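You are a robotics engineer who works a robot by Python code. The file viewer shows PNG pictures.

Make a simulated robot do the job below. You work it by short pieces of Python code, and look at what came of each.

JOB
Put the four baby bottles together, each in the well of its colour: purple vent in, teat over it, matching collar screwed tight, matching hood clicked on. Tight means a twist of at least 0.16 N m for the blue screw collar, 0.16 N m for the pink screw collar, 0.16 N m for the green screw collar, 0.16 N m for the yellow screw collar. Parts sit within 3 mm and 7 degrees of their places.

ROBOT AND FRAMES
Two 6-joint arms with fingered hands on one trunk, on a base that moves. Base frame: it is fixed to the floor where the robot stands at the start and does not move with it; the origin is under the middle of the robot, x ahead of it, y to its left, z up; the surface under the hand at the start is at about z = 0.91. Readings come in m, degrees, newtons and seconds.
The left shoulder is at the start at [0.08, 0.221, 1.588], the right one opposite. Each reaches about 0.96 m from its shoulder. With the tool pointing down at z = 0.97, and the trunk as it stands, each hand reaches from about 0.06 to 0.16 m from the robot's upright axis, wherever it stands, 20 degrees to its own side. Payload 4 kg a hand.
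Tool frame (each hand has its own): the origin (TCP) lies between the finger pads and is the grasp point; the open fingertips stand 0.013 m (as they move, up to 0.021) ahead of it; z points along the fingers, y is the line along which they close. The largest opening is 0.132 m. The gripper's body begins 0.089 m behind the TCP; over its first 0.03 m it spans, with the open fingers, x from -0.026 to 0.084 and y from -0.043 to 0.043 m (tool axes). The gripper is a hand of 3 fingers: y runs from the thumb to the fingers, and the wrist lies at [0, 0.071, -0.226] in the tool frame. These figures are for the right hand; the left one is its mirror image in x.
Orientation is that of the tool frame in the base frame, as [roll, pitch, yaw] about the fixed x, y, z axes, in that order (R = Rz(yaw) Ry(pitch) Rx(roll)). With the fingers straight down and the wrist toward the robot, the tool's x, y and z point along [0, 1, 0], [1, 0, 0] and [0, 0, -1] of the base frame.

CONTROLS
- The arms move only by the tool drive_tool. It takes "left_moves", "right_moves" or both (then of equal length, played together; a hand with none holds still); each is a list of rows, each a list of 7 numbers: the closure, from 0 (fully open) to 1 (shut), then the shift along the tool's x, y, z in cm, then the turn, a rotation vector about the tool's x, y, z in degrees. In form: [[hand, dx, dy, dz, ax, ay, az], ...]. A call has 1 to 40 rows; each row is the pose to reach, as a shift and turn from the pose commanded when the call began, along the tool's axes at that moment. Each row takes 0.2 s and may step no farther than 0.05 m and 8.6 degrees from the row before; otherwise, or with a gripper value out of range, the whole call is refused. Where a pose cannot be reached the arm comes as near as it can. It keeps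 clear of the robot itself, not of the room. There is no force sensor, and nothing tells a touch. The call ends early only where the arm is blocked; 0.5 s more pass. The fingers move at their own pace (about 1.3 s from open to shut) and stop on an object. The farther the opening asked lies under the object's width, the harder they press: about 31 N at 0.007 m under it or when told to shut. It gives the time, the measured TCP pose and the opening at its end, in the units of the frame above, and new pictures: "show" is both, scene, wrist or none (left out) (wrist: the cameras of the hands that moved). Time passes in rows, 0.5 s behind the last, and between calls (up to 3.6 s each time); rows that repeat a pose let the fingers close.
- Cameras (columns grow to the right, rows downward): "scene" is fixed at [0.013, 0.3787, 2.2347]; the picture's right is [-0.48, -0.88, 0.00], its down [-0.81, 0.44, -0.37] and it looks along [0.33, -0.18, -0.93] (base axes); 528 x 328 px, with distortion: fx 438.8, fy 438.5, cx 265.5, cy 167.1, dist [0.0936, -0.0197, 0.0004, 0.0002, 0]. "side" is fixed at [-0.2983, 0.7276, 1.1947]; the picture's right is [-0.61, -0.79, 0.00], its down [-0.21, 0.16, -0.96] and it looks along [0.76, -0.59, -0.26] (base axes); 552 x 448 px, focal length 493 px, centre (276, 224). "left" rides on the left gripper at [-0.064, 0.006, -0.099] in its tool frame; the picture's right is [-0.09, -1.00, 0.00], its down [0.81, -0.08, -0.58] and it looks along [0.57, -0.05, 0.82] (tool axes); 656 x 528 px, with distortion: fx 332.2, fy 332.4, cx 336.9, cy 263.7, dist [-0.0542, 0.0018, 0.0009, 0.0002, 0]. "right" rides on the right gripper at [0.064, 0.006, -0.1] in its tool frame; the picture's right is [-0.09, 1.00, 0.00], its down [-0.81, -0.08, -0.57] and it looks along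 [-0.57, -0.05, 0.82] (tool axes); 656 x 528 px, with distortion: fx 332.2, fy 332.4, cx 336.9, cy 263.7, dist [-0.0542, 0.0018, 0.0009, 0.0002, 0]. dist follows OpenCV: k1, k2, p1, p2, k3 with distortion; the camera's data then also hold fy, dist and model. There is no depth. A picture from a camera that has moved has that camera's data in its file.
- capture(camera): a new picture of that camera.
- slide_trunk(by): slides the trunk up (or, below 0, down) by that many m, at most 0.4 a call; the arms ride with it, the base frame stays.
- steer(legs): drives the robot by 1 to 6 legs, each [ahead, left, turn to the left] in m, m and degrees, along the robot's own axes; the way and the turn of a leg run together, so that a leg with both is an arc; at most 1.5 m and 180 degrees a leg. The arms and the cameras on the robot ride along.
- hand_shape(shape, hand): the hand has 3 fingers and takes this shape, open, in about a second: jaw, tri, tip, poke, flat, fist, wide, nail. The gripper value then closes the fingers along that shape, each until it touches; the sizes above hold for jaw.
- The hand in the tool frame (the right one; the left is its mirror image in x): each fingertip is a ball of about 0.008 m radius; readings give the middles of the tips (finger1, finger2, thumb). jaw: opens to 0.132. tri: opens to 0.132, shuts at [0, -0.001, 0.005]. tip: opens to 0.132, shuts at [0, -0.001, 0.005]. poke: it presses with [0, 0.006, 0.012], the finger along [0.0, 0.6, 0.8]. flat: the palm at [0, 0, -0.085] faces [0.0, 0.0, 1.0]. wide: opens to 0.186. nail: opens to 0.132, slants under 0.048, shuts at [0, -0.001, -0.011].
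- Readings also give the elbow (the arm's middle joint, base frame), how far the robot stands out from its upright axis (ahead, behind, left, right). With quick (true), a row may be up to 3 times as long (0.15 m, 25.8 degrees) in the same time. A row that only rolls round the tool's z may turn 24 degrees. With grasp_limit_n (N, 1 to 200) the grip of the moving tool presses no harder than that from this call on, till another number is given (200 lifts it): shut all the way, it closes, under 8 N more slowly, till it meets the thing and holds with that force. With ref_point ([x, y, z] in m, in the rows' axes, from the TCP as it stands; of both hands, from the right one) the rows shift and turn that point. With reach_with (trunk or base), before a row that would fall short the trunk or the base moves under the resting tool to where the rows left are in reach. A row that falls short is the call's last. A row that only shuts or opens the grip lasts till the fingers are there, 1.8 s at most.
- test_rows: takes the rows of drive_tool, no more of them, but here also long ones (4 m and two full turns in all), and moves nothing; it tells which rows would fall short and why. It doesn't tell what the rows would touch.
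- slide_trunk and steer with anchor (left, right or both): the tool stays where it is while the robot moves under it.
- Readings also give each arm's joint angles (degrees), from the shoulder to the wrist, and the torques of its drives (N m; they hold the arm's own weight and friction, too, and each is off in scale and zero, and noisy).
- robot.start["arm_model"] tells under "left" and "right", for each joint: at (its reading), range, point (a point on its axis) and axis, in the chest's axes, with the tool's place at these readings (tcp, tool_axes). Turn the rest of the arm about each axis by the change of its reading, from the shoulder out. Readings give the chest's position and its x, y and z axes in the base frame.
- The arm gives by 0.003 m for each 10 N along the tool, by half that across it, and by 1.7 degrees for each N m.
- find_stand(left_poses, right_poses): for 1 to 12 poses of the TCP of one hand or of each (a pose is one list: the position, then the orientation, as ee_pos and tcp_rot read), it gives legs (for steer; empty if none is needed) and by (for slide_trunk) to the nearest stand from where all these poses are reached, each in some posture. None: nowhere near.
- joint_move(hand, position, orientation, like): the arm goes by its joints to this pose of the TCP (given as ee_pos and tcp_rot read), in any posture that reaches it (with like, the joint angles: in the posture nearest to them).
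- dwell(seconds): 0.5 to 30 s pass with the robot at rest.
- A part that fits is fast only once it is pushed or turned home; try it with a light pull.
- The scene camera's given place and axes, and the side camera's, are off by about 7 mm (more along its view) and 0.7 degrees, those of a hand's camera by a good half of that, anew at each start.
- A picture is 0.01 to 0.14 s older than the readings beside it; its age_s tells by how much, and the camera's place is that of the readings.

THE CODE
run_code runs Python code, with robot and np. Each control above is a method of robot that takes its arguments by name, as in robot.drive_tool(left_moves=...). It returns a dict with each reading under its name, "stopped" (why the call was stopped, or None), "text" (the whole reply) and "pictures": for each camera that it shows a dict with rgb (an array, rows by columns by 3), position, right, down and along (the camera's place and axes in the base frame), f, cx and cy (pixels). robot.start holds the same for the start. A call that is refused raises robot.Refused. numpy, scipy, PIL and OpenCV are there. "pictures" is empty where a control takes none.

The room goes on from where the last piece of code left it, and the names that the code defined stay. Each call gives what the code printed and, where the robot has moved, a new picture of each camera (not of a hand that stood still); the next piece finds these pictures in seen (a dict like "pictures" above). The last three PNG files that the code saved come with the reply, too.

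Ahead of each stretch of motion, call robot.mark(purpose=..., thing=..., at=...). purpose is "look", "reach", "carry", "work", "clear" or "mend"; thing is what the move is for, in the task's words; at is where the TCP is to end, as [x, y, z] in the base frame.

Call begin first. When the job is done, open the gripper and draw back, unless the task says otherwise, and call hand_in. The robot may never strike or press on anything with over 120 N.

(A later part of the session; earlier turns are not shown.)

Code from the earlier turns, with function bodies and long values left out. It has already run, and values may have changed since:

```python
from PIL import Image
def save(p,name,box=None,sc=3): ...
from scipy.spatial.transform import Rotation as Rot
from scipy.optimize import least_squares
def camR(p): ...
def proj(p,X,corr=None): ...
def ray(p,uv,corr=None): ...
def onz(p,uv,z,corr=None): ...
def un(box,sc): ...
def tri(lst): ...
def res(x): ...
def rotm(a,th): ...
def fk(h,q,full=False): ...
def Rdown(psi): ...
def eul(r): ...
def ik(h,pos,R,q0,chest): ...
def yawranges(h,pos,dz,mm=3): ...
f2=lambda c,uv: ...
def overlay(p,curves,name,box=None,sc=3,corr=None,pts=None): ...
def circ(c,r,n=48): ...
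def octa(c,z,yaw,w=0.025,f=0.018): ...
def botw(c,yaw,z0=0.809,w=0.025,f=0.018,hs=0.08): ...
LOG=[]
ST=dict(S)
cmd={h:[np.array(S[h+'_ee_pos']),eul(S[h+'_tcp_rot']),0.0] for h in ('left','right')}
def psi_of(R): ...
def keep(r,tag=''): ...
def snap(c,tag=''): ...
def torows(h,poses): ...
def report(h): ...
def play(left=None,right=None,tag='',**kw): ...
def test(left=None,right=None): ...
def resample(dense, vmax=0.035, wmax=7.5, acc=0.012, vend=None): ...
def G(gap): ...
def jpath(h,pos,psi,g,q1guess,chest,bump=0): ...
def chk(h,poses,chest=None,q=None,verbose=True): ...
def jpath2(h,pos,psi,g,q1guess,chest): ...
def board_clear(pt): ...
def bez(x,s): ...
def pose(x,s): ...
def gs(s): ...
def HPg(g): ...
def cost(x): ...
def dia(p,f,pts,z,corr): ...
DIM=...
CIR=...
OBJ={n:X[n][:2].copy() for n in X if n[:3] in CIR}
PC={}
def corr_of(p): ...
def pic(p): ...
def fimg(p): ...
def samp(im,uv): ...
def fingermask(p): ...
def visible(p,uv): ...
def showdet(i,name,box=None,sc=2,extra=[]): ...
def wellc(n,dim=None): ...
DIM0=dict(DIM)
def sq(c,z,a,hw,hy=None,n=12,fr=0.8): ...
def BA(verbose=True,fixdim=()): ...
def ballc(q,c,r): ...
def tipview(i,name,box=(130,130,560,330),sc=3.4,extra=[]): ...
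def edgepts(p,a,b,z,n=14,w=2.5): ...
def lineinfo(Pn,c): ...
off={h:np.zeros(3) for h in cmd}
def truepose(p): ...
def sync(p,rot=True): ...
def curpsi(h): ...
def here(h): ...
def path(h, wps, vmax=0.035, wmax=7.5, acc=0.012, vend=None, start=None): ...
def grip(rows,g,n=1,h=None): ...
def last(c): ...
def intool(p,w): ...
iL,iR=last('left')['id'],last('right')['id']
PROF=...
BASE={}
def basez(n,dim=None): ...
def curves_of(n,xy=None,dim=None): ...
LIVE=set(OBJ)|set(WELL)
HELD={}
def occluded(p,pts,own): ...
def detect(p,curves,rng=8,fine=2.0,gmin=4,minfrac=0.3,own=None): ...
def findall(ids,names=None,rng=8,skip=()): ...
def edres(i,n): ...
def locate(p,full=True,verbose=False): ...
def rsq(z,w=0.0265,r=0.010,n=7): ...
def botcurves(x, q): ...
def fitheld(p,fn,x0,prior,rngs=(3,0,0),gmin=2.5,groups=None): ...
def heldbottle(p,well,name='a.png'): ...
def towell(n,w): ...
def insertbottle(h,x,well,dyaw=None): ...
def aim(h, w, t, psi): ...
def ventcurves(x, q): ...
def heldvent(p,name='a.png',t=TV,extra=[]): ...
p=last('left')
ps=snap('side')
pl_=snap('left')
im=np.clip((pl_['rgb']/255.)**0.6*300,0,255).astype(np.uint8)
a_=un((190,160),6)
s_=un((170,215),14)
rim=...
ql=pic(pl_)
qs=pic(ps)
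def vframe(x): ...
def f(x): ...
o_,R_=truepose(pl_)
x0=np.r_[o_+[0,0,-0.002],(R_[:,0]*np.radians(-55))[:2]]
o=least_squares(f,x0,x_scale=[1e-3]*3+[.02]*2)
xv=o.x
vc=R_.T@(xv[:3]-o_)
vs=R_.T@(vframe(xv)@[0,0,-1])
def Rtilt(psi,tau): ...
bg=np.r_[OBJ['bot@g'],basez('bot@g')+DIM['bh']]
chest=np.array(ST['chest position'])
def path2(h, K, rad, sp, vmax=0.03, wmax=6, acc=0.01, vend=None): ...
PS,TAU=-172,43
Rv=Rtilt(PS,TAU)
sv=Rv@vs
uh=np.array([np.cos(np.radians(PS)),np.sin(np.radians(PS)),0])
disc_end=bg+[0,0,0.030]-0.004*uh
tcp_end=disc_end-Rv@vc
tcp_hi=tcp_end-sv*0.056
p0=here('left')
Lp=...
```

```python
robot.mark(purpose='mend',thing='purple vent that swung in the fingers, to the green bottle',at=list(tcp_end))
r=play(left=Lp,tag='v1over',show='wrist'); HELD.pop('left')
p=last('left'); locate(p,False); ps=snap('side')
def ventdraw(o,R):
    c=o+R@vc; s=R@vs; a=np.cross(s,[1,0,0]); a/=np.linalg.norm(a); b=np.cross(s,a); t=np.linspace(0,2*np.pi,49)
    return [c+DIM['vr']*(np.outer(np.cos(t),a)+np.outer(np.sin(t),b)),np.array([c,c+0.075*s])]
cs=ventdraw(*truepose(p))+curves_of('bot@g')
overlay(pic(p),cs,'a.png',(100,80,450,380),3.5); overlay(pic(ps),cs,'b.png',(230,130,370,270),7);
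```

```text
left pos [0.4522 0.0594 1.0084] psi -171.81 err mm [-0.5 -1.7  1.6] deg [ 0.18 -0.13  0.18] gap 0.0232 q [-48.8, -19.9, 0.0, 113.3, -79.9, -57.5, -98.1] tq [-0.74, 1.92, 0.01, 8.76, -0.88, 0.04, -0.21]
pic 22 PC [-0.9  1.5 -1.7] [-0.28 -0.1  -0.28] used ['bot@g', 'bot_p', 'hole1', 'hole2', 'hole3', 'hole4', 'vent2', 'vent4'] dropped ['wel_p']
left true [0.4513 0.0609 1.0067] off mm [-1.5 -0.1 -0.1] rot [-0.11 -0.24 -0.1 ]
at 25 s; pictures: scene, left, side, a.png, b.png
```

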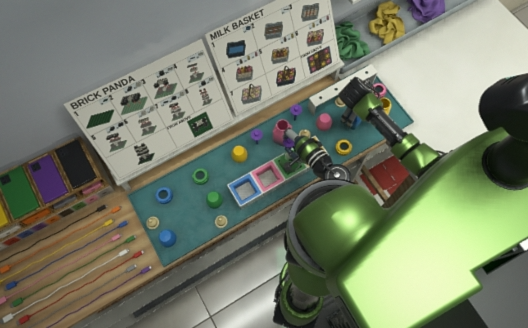

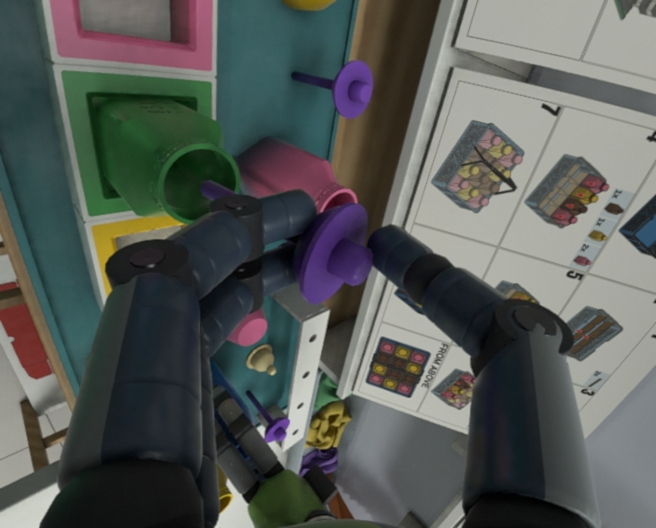

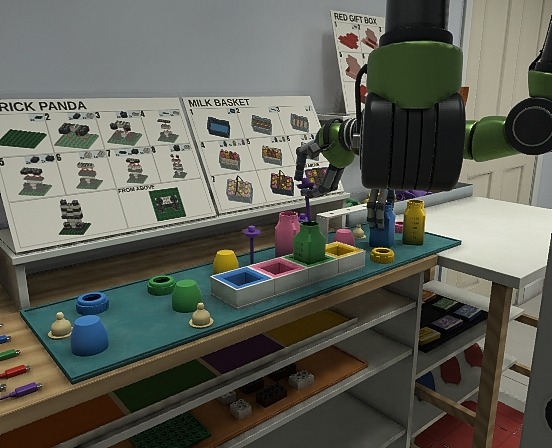

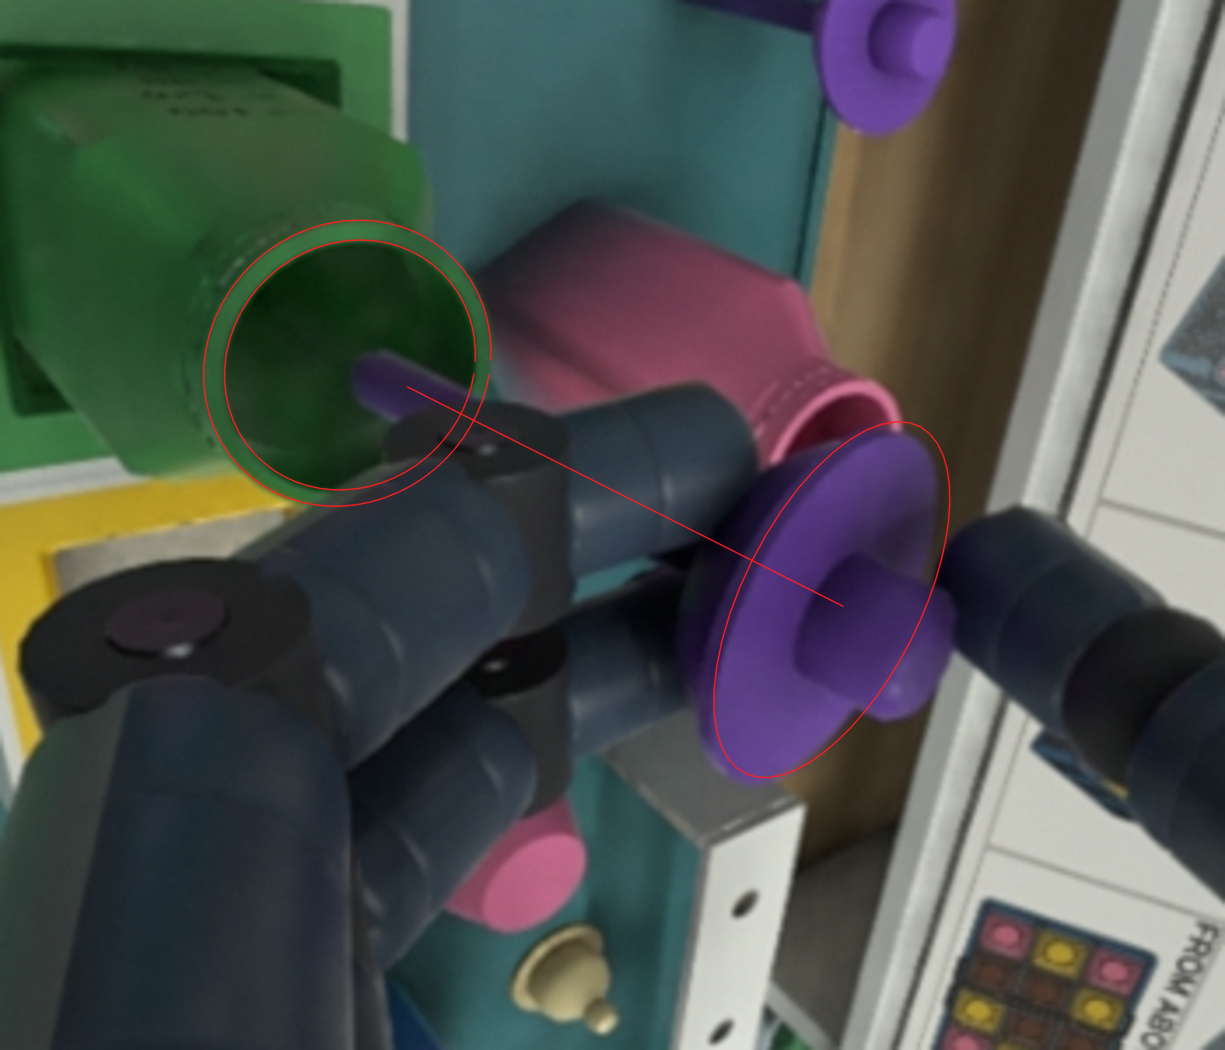

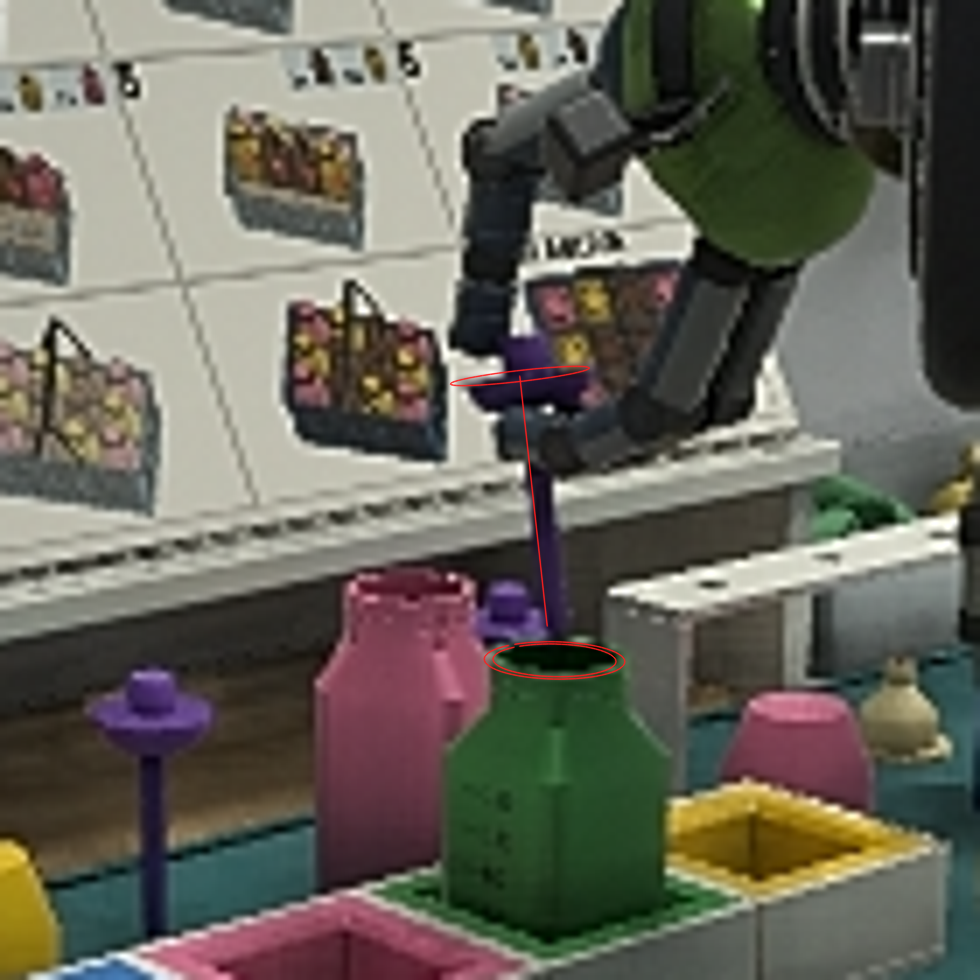

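```python
p0=here('left'); e=np.r_[bg[:2]-0.0055*uh[:2]-(Rv@(vc+[0,0.002,0]))[:2],0.951]; print(p0,e)
Lp=path2('left',[[*p0,PS,TAU,1],[*e,PS,TAU,1]],[0,0],[0,0.018],vend=0.002)
r=play(left=Lp,tag='v1in',show='wrist'); p=last('left'); ps=snap('side')
save(p,'a.png',(150,100,450,380),4); save(ps,'b.png',(260,160,360,260),10)
```

```text
[0.4513 0.0609 1.0067] [0.4437 0.0589 0.951 ]
left pos [0.4435 0.0577 0.953 ] psi -171.81 err mm [-1.7 -1.3  1.9] deg [ 0.18 -0.13  0.18] gap 0.0232 q [-50.3, -19.3, 0.0, 103.6, -85.8, -57.8, -87.1] tq [0.03, 2.24, 0.19, 8.6, -0.91, 0.03, -0.23]
at 27 s; pictures: scene, left, side, a.png, b.png
```

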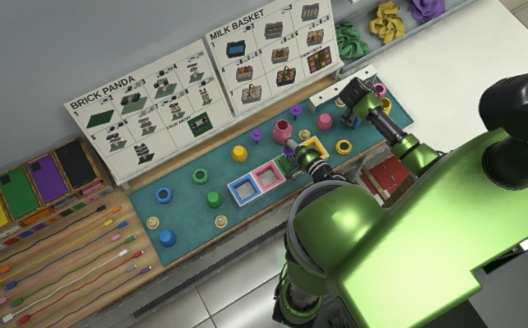

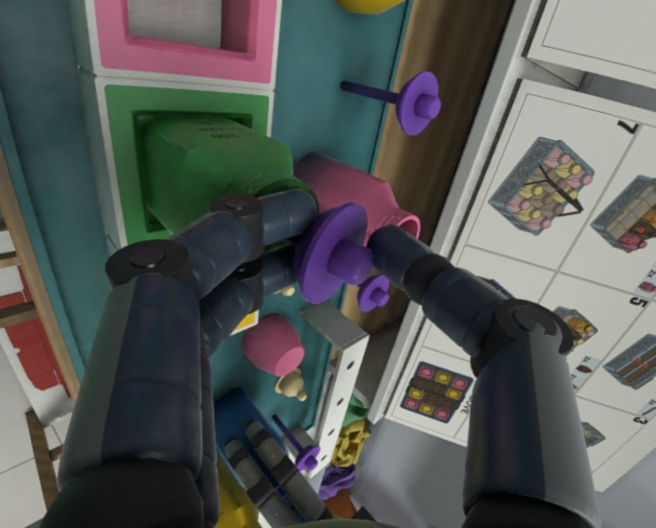

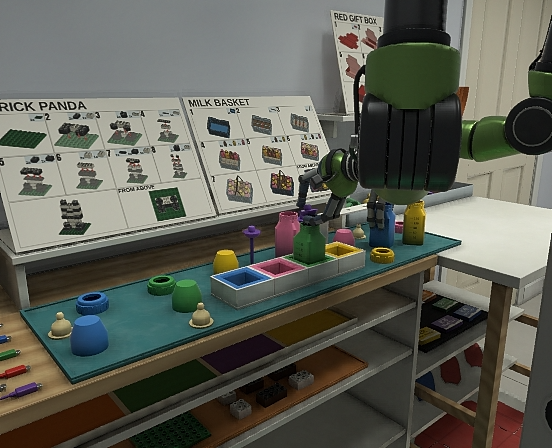

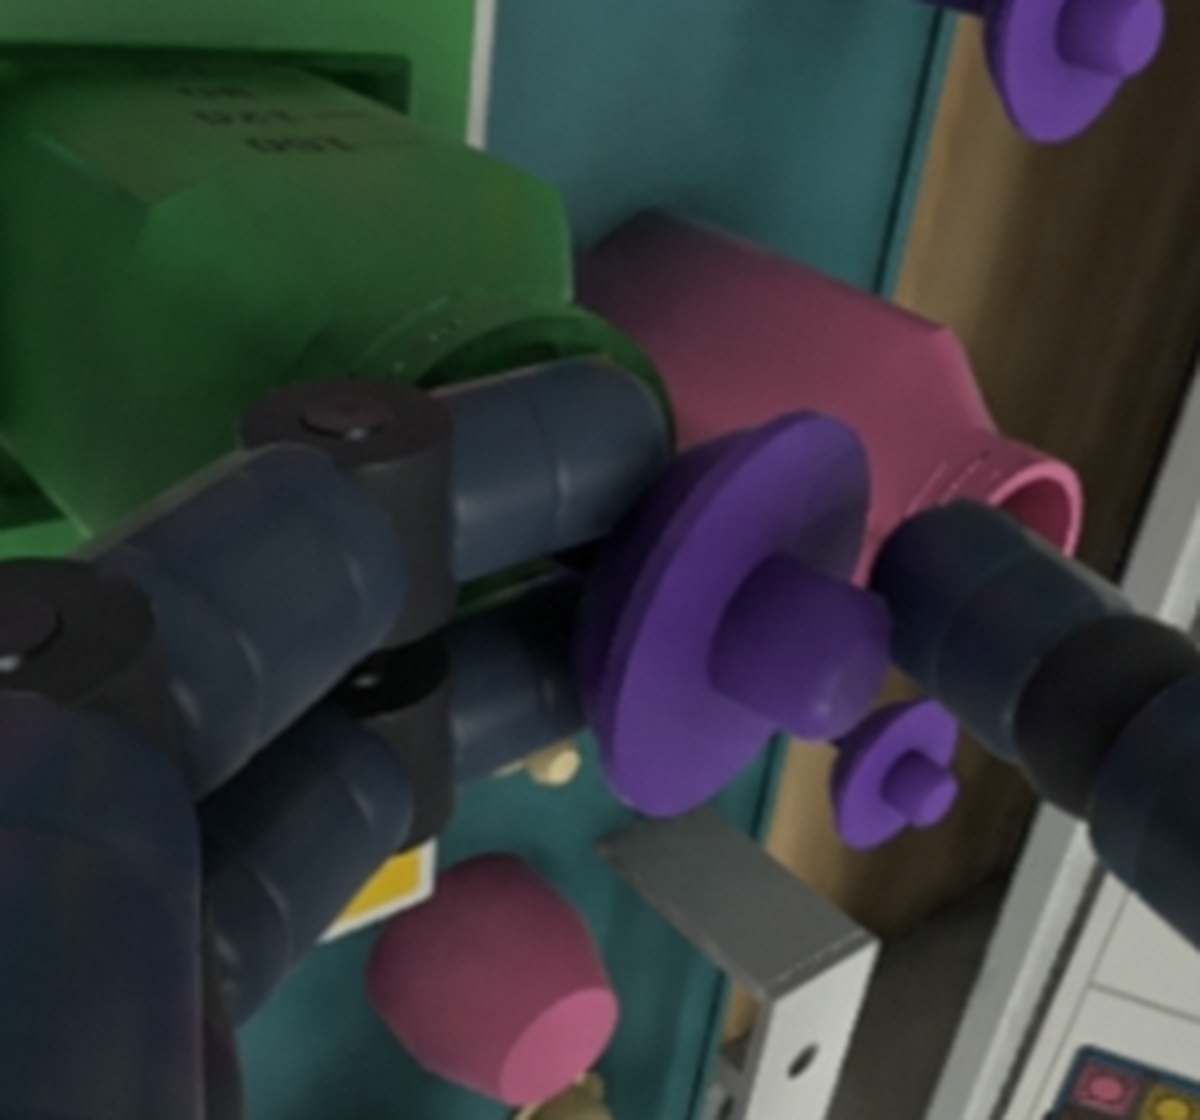

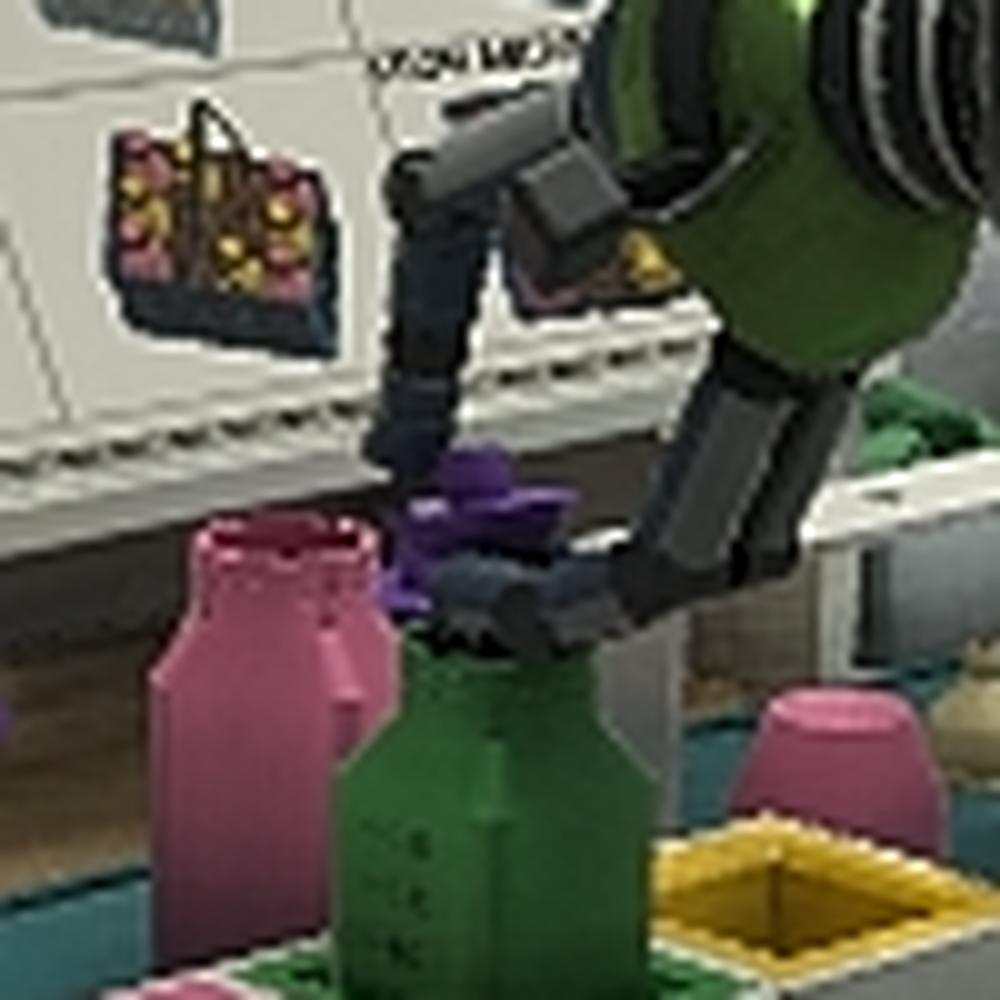

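```python
p0,R0,_=cmd['left']; y=R0[:,1]
def at(gap,u): return (p0-y*(gap-0.0232)/2+uh*u,R0,G(gap))
Lp=[at(0.031,0),at(0.045,0.010),at(0.052,0.027),at(0.054,0.036)]
robot.mark(purpose='clear',thing='purple vent in the green bottle',at=list(Lp[-1][0]+off['left']))
r=play(left=Lp,tag='v1rel',show='wrist'); p=last('left'); ps=snap('side')
save(p,'a.png',(150,100,450,380),4); save(ps,'b.png',(260,160,360,260),10)
```

```text
left pos [0.4189 0.0552 0.964 ] psi -171.81 err mm [-1.7 -0.4  2.4] deg [ 0.18 -0.13  0.18] gap 0.0525 q [-55.2, -21.5, 0.0, 106.9, -84.9, -62.8, -88.0] tq [-0.45, 0.34, -0.01, 8.93, -0.94, 0.03, -0.23]
at 28 s; pictures: scene, left, side, a.png, b.png
```

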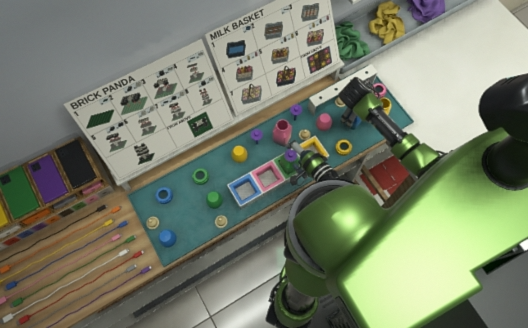

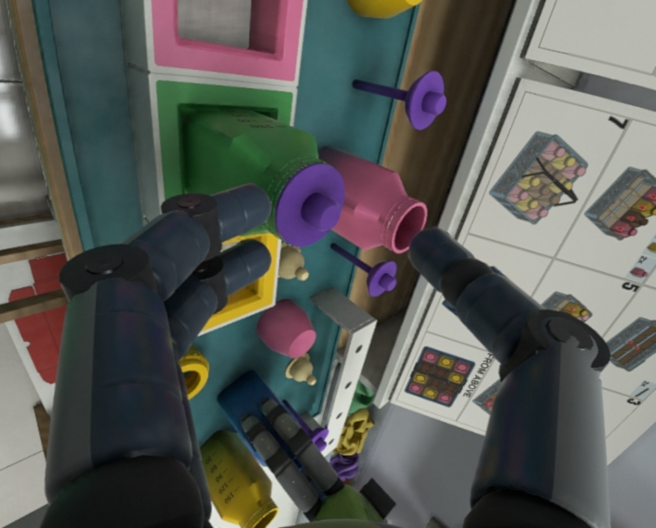

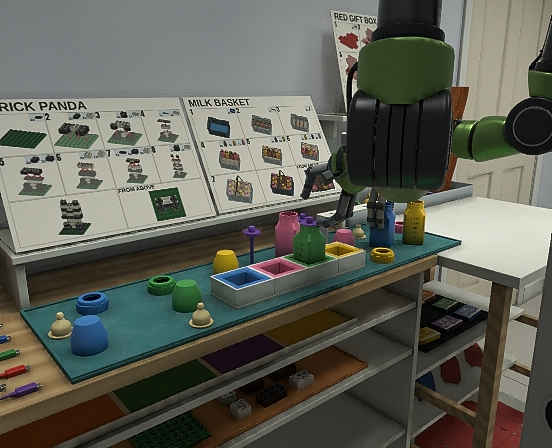

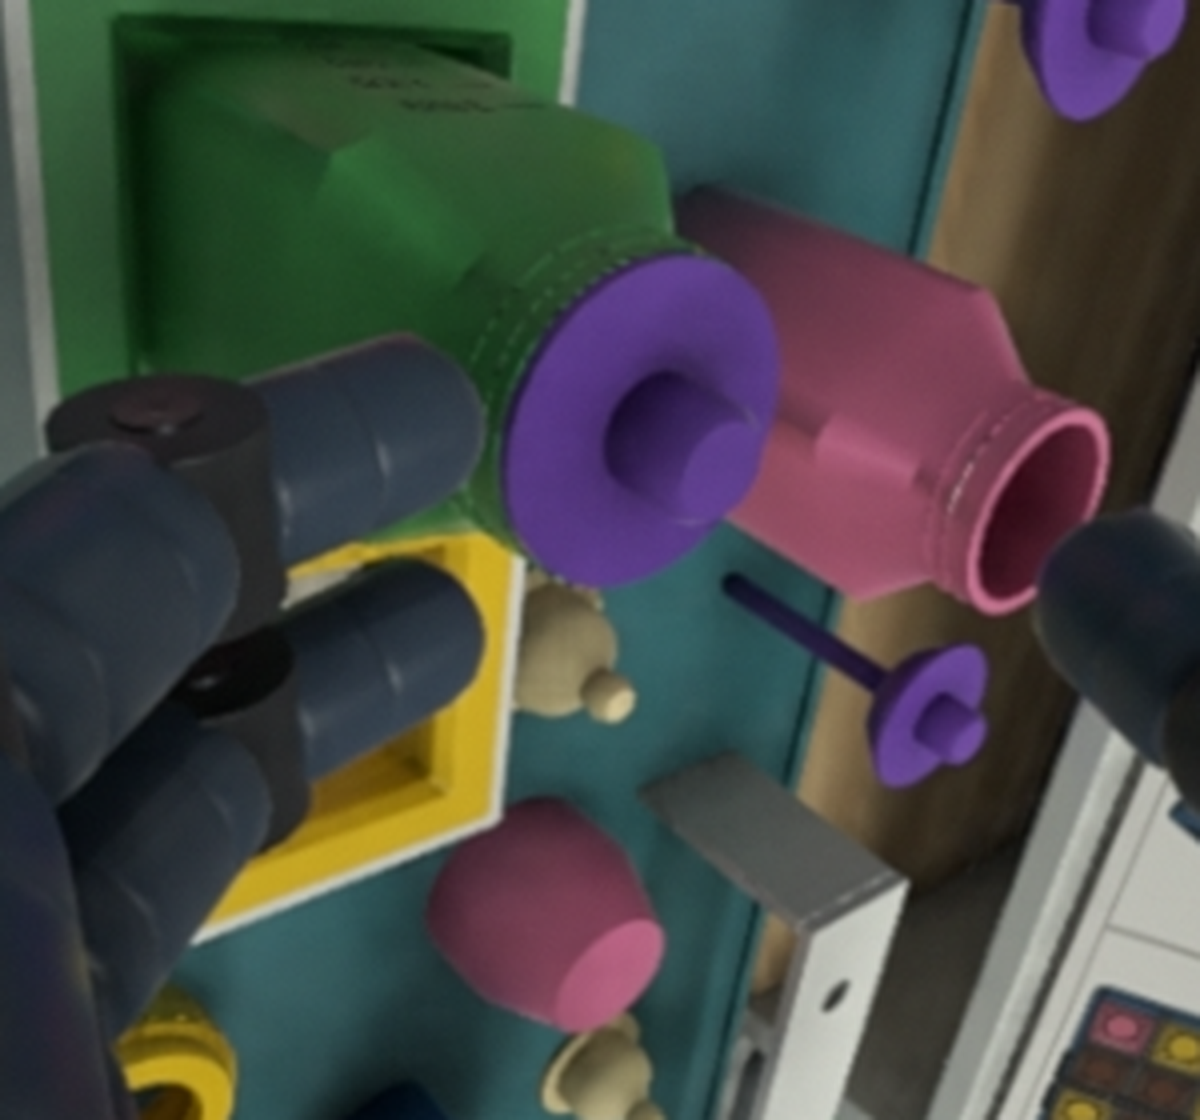

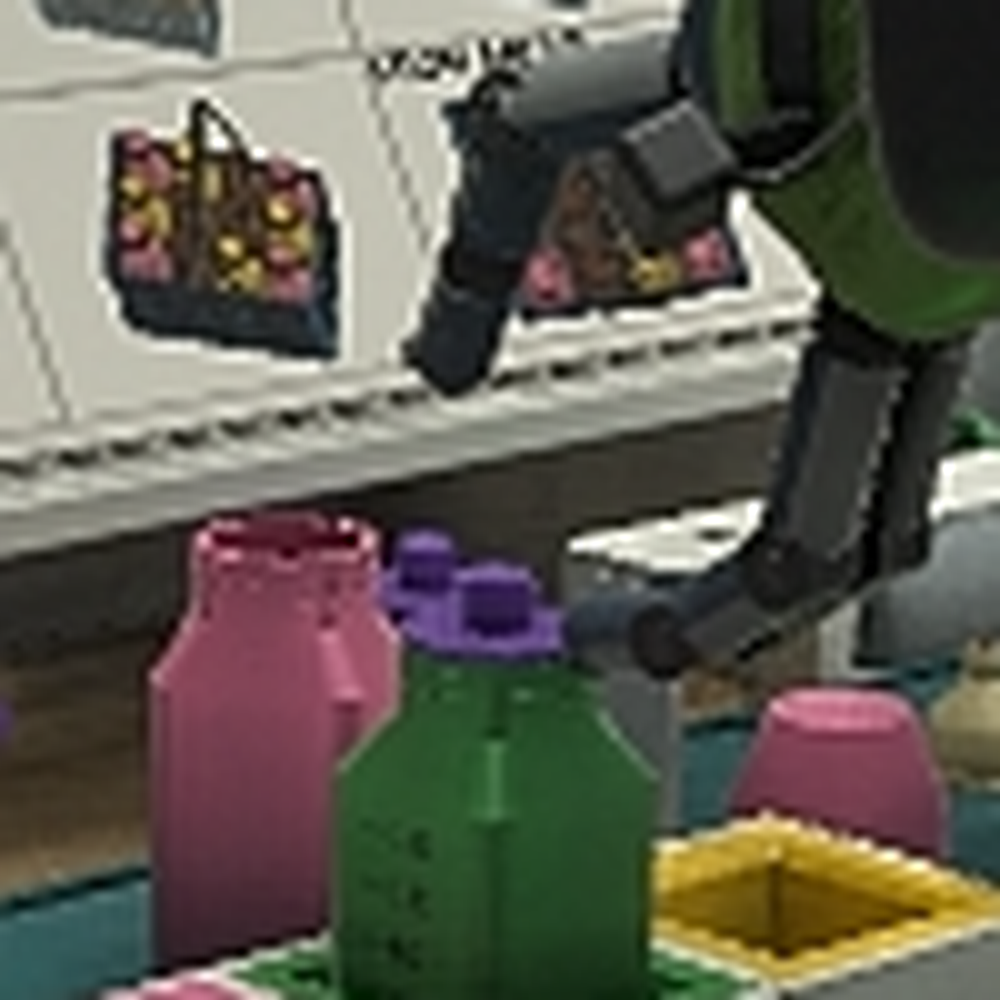

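```python
LIVE.discard('bot@g'); OBJ['vent@g']=OBJ['bot@g'].copy(); DIM['vs']=DIM0['vs']=0.108+0.0015-0.075; BASE['vent@g']=('wf','vs'); 
PROF['obs']=PROF['bot']; OBJ['obs@g']=OBJ['bot@g'].copy(); BASE['obs@g']=('wf',); CIR['obs']=[]; LIVE.add('obs@g')
_findall=findall
def findall(ids,names=None,rng=8,skip=()): _findall(ids,names or sorted(n for n in LIVE if n[:3]!='obs'),rng,skip)
locate(p,False)
x0=np.r_[OBJ['bot@g'],basez('vent@g')+DIM['vh'],0,0]
x,cs,E=fitheld(p,lambda x,q:ventcurves(x,q)[:1],x0,np.array([.003,.003,.003,.06,.06]),rngs=(5,2,0)); print(x[:3]-x0[:3],np.degrees(x[3:]))
kn=lambda c:[circ(c+[0,0,z],r) for z,r in ((0,.0072),(.0103,.0072),(.0123,.0060))]
a=overlay(pic(p),cs+kn(x[:3]),None,(265,155,355,255),8,None,E)
c1=np.r_[OBJ['vent1'],DIM['Z0']+DIM['vh']]; b=overlay(pic(LOG[17]),kn(c1),None,(290,195,380,295),8)
Image.fromarray(np.hstack([a,b])).save('a.png')
```

```text
pic 26 PC [-1.   1.5 -0.4] [-0.17  0.24 -0.03] used ['bot_p', 'hole1', 'hole2', 'hole3', 'hole4', 'hood_p', 'teatD', 'vent2', 'vent3', 'vent4', 'wel_p'] dropped ['bot_b', 'bot_y']
left true [0.4179 0.0567 0.9636] off mm [-2.7  1.1  2. ] rot [0.   0.1  0.14]
fit rms px [(0, 55, 0.17)]
[-0.001  -0.0007  0.003 ] [0.1655 0.3883]
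at 28 s; pictures: a.png
```

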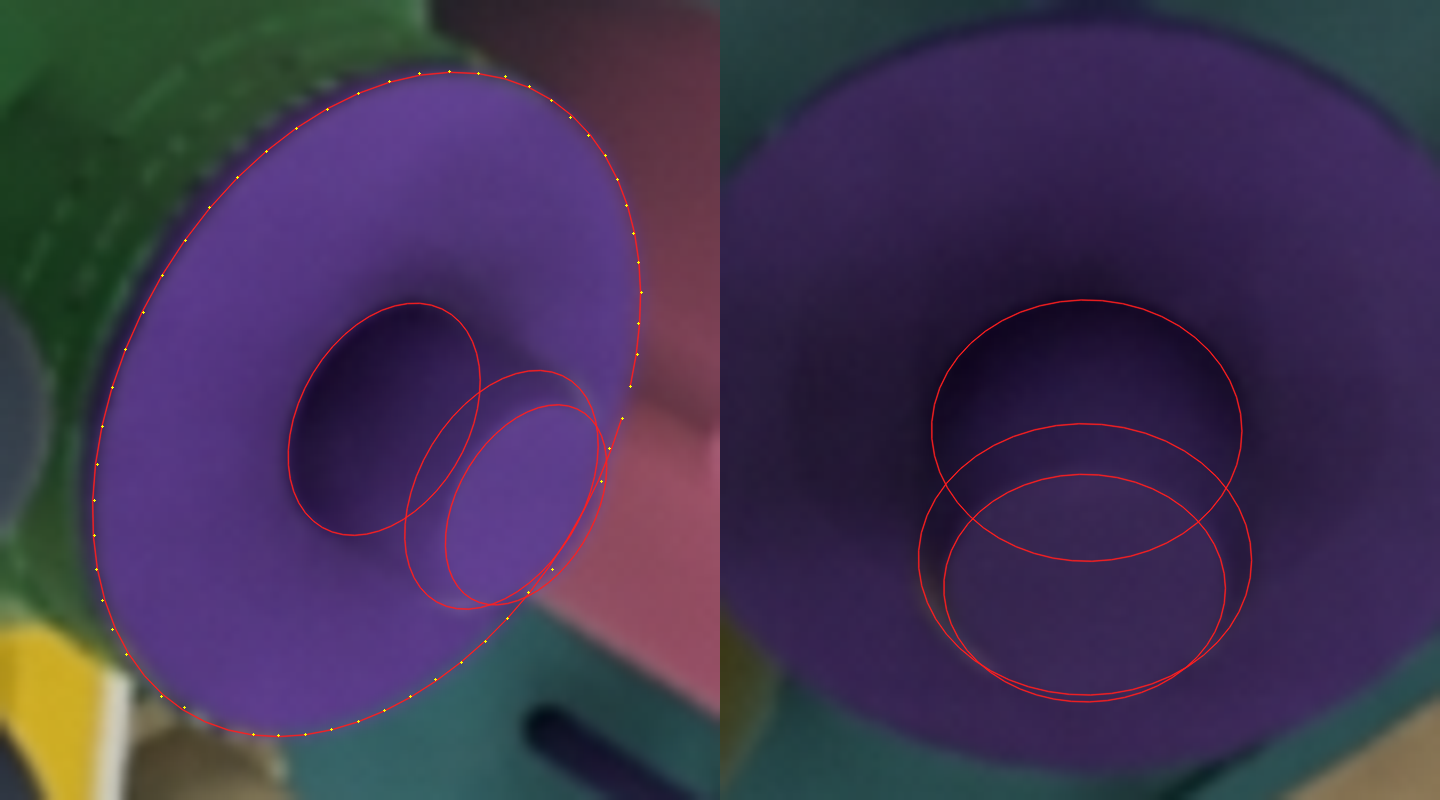

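```python
DIM['vs']=DIM0['vs']=0.108+0.0035-0.075; LIVE.add('vent@g'); OBJ['vent@g']=x[:2].copy()
p0=here('left'); tA=OBJ['teatA']; g=G(0.052)
Lp=path2('left',[[*p0,PS,TAU,cmd['left'][2]],[p0[0]-0.003,p0[1]+0.01,1.0,-168,33,g],[0.44,0.25,0.99,-138,8,g],[*tA,0.93,-110,0,g],[*tA,0.862,-110,0,g]],[0,.02,.08,.04,0],[0,.03,.045,.045,.03],vmax=0.045,wmax=7.5,acc=0.012)
chk('left',Lp)
pr_=LOG[iR]; sync(pr_); tg=aim('right',[*OBJ['bot_b'],DIM['Z0']],[0,-0.0005,0.0705],111.4)
Rp=path('right',[(tg,111.4,0.066)]); Rp=[tuple(cmd['right'])]*(len(Lp)-len(Rp)-3)+Rp; Rp=grip(Rp,1.0,3)
robot.mark(purpose='reach',thing='teat (left hand) and blue baby bottle (right hand)',at=[*tA,0.862])
r=play(Lp,Rp,tag='overtA',show='wrist',grasp_limit_n=15)
locate(last('left'),False)
LIVE.discard('bot_b'); HELD['right']=('bot',np.array([0,0,0.0705]))
```

```text
left margins [39 35 30 27 26 25 25 26 29 32 33 31 31 31 33 35 37 38] q end [  34.   15.    0.   70.  -27.  -54. -134.]
right true [ 0.4831 -0.2303  0.8773] off mm [-4.5 -0.8  1.5] rot [0.14 0.25 0.12]
left pos [0.4895 0.5442 0.8618] psi -110.20 err mm [-2.9 -1.3  1.8] deg [-0.12 -0.18 -0.02] gap 0.0525 q [34.0, 13.2, 0.0, 72.8, -26.7, -54.8, -134.5] tq [-0.37, 11.87, 0.14, 8.91, -0.44, 0.44, -0.16]
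right pos [ 0.484  -0.2311  0.8791] psi 111.40 err mm [-4.3  0.1  2.9] deg [-0.2   0.01  0.12] gap 0.0493 q [-8.4, -0.3, 0.0, 91.8, -39.5, -82.6, -100.9] tq [-1.16, 9.3, 1.89, 7.8, -0.41, 0.23, 0.08]
pic 29 PC [0.3 0.2 0.5] [-0.04  0.09  0.04] used ['col_b', 'hood_b', 'teatA'] dropped []
left true [0.4898 0.5444 0.8623] off mm [-2.6 -1.1  2.3] rot [-0.16 -0.09  0.02]
at 32 s; pictures: scene, right, left, side
```

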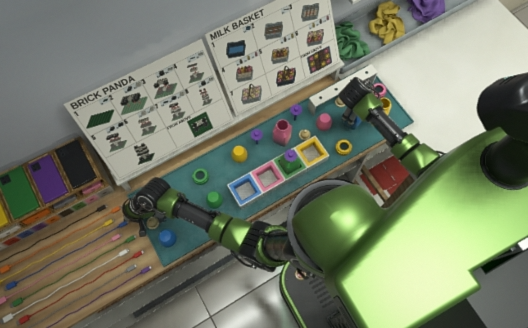

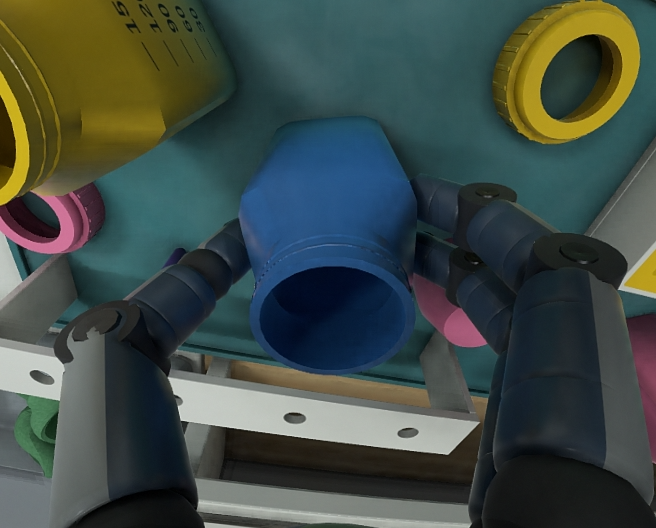

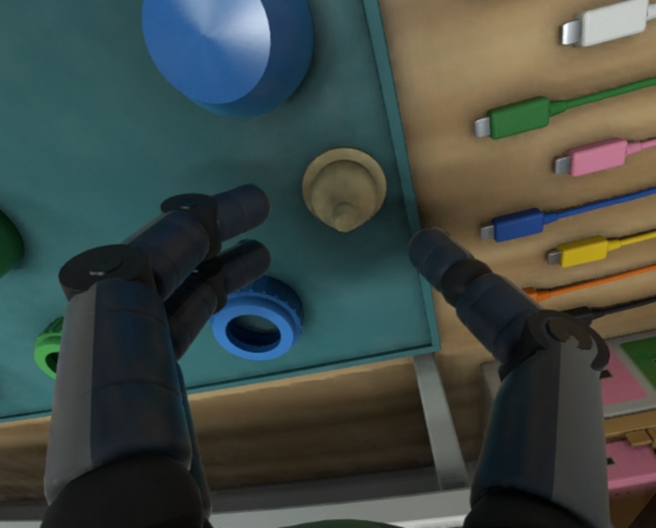

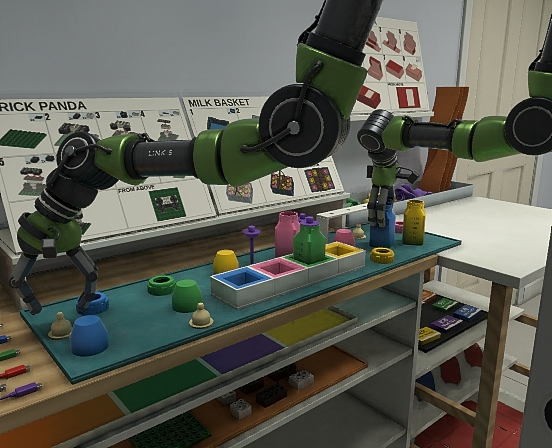

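```python
def armpts(h,q):
    p,R,pts,_=fk(h,q,True); ch=np.array(ST['chest position']); sx=1 if h=='right' else -1
    seg=[(pts[1],pts[2],.075),(pts[2],pts[3],.065),(pts[3],pts[4],.05),(pts[4],p+R@[0,0,-.11],.05),(p+R@[0,0,-.1],p+R@[sx*.07,0,-.105],.025),(p+R@[0,0,-.06],p+R@[0,0,-.02],.06)]
    return np.array([np.r_[ch+a+s*(b-a),r] for a,b,r in seg for s in np.linspace(0,1,8)])
def chk(h,poses,other=None,verbose=True):
    o='left' if h=='right' else 'right'; chest=np.array(ST['chest position']); q=np.array(ST[h+'_joint angles']); qo=np.array(ST[o+'_joint angles']); out=[];cl=[]
    for k,(p,R,g) in enumerate(poses):
        q,e,m=ik(h,p,R,q,chest); out.append(m if e<1e-3 else -99)
        if other: po=other[min(k,len(other)-1)]; qo=ik(o,po[0],po[1],qo,chest)[0]
        A=armpts(h,q);B=armpts(o,qo); cl.append((np.linalg.norm(A[:,None,:3]-B[None,:,:3],axis=2)-A[:,None,3]-B[None,:,3]).min())
    if verbose: print(h,len(poses),'rows; joint margin',round(min(out)),'at',int(np.argmin(out)),'arm gap',round(min(cl),3),'q end',np.round(q))
    return min(out)>2 and min(cl)>0.01
locate(last('right'),False); PW=np.degrees(DIM['wa']); wb=wellc('wel_b'); p0=here('right')
Rp=path('right',[([p0[0],p0[1],0.96],113,None,0.04),([0.445,-0.05,1.028],150,None,0.05),([0.437,0.15,1.028],175,None,0.04),([*wb,0.985],180+PW,None,0.03),([*wb,0.923],180+PW,None)],vmax=0.045)
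for pp,R,g in Rp: print(np.round(pp+off['right'],3),end=' ')
if chk('right',Rp):
    robot.mark(purpose='carry',thing='blue baby bottle',at=[*wb,0.883])
    r=play(right=Rp,tag='overb',show='wrist'); p=last('right'); locate(p); x=heldbottle(p,'wel_b')
```

```text
pic 28 PC [ 0.3  1.1 -0.1] [-0.03 -0.04  0.  ] used ['col_p', 'col_y', 'hole1', 'hole2', 'hole4'] dropped []
right true [ 0.4843 -0.23    0.879 ] off mm [-4.   1.2  2.8] rot [-0.23 -0.03  0.12]
[ 0.484 -0.23   0.889] [ 0.484 -0.23   0.91 ] [ 0.484 -0.228  0.936] [ 0.481 -0.216  0.959] [ 0.477 -0.196  0.973] [ 0.471 -0.169  0.983] [ 0.464 -0.135  0.996] [ 0.457 -0.104  1.008] [ 0.452 -0.079  1.016] [ 0.447 -0.051  1.023] [ 0.444 -0.022  1.027] [0.443 0.008 1.028] [0.441 0.048 1.028] [0.439 0.088 1.028] [0.438 0.117 1.028] [0.437 0.143 1.025] [0.436 0.168 1.017] [0.435 0.192 1.005] [0.434 0.213 0.993] [0.434 0.226 0.974] [0.433 0.229 0.952] [0.433 0.229 0.932] [0.433 0.229 0.923] right 23 rows; joint margin 21 at 9 arm gap 0.05 q end [ -57.   24.    0.   66.  -34.  -69. -118.]
right pos [0.4353 0.2268 0.923 ] psi -178.10 err mm [-2.1 -1.5  2.8] deg [-0.04  0.18  0.09] gap 0.0489 q [-57.5, 22.9, 0.0, 69.0, -34.2, -70.0, -118.7] tq [-0.33, 17.97, 0.7, 8.27, -0.21, 0.26, 0.14]
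pic 30 PC [ 1.  -0.  -0.7] [0.01 0.03 0.07] used ['col_b', 'hood_b', 'hood_y', 'teatA', 'wel_b', 'wel_p'] dropped []
right true [0.4363 0.2268 0.9223] off mm [-1.1 -1.5  2. ] rot [-0.03  0.21  0.16]
fit rms px [(0, 57, 0.2), (1, 48, 0.36), (2, 22, 0.54), (3, 21, 0.37), (4, 18, 0.59)]
foot [0.4359 0.2248 0.8556] tilt [ 0.31 -1.59] yaw 1.6 in tool [0.0023 0.0001 0.0667] well [0.4328 0.2289] d mm [-3.1  4.2] well yaw 2.0190916925335483
at 38 s; pictures: scene, right, side, a.png
```

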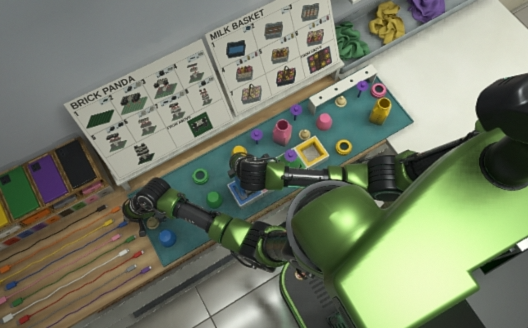

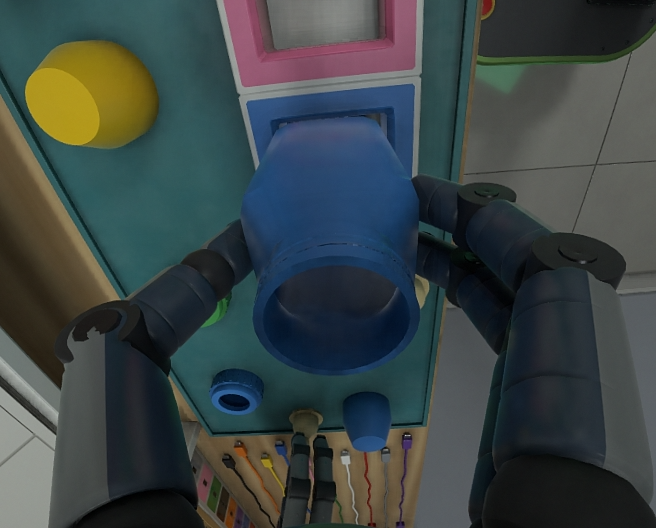

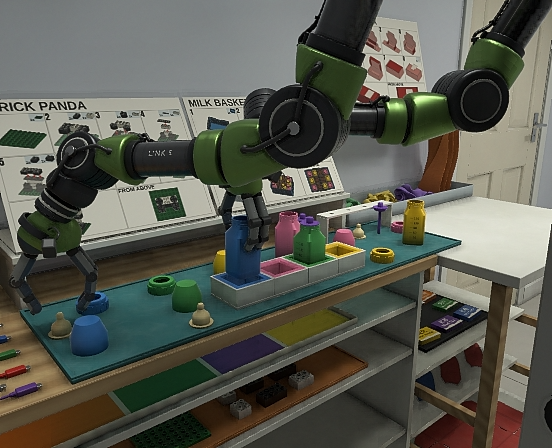

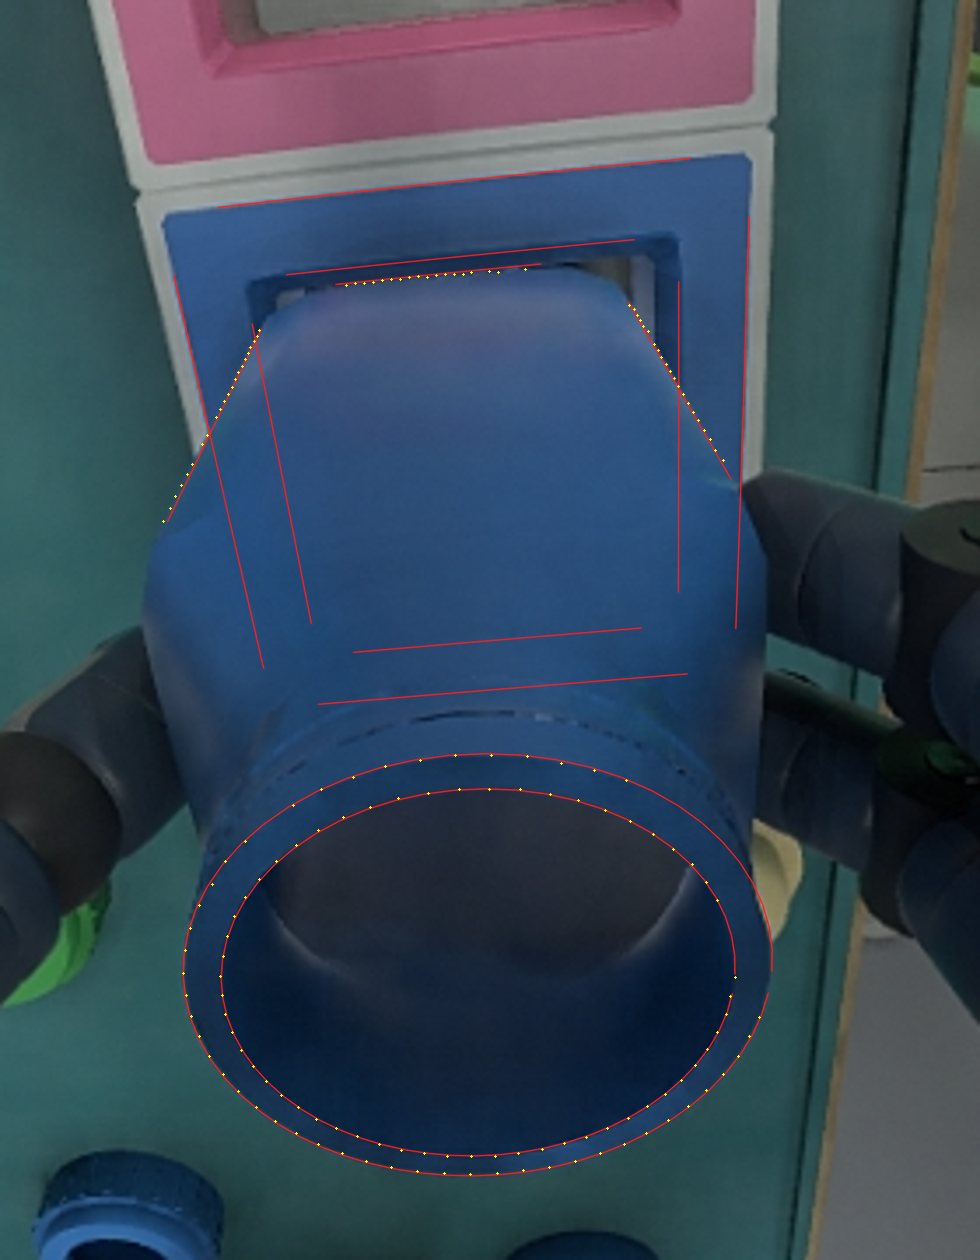

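```python
BA(); xb=x
for i in (11,28,30):
    q=LOG[i]; o,R=truepose(q); x0=np.r_[o+R@[0,0,0.0705],0,0,np.radians(psi_of(R))]
    x,cs,E=fitheld(q,botcurves,x0,np.array([.003,.003,.003,.03,.03,.05]),rngs=(12,2,0),groups=[[0,1],[2],[3],[4]])
    Rb=vframe(x); print(i,x[:3],np.degrees(x[3:]),'foot in tool',intool(q,x[:3]),'mouth in tool',intool(q,x[:3]+Rb@[0,0,.108]))
ps=snap('side'); overlay(pic(ps),botcurves(x,pic(ps))+curves_of('wel_b'),'b.png',(200,190,300,310),8);
```

```text
scene [ 2.1  7.  -9.6] [-1.13 -0.09  0.43] sd [5.2 5.3 2.7]
side [11.3 -1.   2.8] [-0.25 -0.12 -0.14] sd [3.1 3.3 2.1]
left [-1.2 -0.  -2.5] [-0.1   0.05 -0.3 ] sd [0.4 0.6 0.8]
right [1.6 1.2 2. ] [-0.59  0.16  0.06] sd [0.5 0.7 0.9]
14 [-0.4 -1.3 -0.4] [-0.06 -0.01  0.01]; 15 [ 1.2  0.1 -0.1] [ 0.01  0.01 -0.01]; 16 [-1.2 -0.3 -0.3] [0.12 0.07 0.04]; 17 [ 0.  -0.   0.2] [-0.03  0.03  0.05]; 19 [-0.1  0.   0.1] [-0.01  0.04  0.03]; 22 [-0.2  0.1 -0. ] [-0.06  0.04 -0.04]; 26 [-0.2  1.  -0.1] [-0.1   0.06 -0.04]; 28 [0.3 0.9 0.1] [-0.03 -0.01 -0.01]; 29 [-0.1  0.1  0.3] [0.01 0.03 0.03]; 30 [ 1.  -0.  -0.7] [0.01 0.03 0.07]; 
{'Z0': 0.8085, 'bh': 0.1082, 'bri': 0.0183, 'bro': 0.0209, 'ch': 0.0207, 'cri': 0.0163, 'cro': 0.0236, 'hh': 0.0442, 'hr': 0.018, 'vh': 0.0751, 'vr': 0.0205, 'th': 0.0012, 'tr': 0.0206, 'rh': 0.073, 'rr': 0.0058, 'wh': 0.0382, 'wx': 0.4421, 'wy': -0.0343, 'wa': 0.0352, 'wp': 0.0878, 'wo': 0.0408, 'wi': 0.031, 'vk': 0.0862, 'tt': 0.0347, 'woy': 0.0408, 'wf': 0.0056, 'vs': 0.0365}
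bad: [((1, 'wel_y'), 1.01), ((14, 'hole2'), 0.61), ((14, 'wel_g'), 0.51), ((15, 'wel_p'), 0.97), ((17, 'wel_b'), 0.53), ((19, 'wel_b'), 0.5), ((22, 'hole1'), 0.52), ((26, 'bot_p'), 0.52), ((26, 'wel_p'), 0.46), ((30, 'wel_b'), 0.65), ((3, 'col_g'), 1.24), ((0, 'teatA'), 1.3)]
fit rms px [(0, 60, 0.25), (1, 55, 0.31), (2, 17, 0.59), (3, 24, 0.2), (4, 24, 0.24)]
11 [ 0.4841 -0.2336  0.8085] [ -0.3173  -0.0163 110.4507] foot in tool [ 0.     -0.0034  0.069 ] mouth in tool [ 0.0001 -0.0027 -0.039 ]
fit rms px [(0, 60, 0.17), (1, 56, 0.32), (2, 18, 0.71), (3, 23, 0.26), (4, 24, 0.36)]
28 [ 0.4833 -0.2338  0.8091] [ -1.378   -0.3379 110.1728] foot in tool [ 0.0024 -0.0025  0.0701] mouth in tool [ 0.0018 -0.0006 -0.0379]
fit rms px [(0, 58, 0.2), (1, 49, 0.36), (2, 22, 0.58), (3, 19, 0.37), (4, 19, 0.56)]
30 [0.436  0.2248 0.8555] [   0.3218   -1.627  -178.7897] foot in tool [0.0022 0.     0.0667] mouth in tool [ 0.0023  0.0036 -0.0412]
at 38 s; pictures: b.png
```

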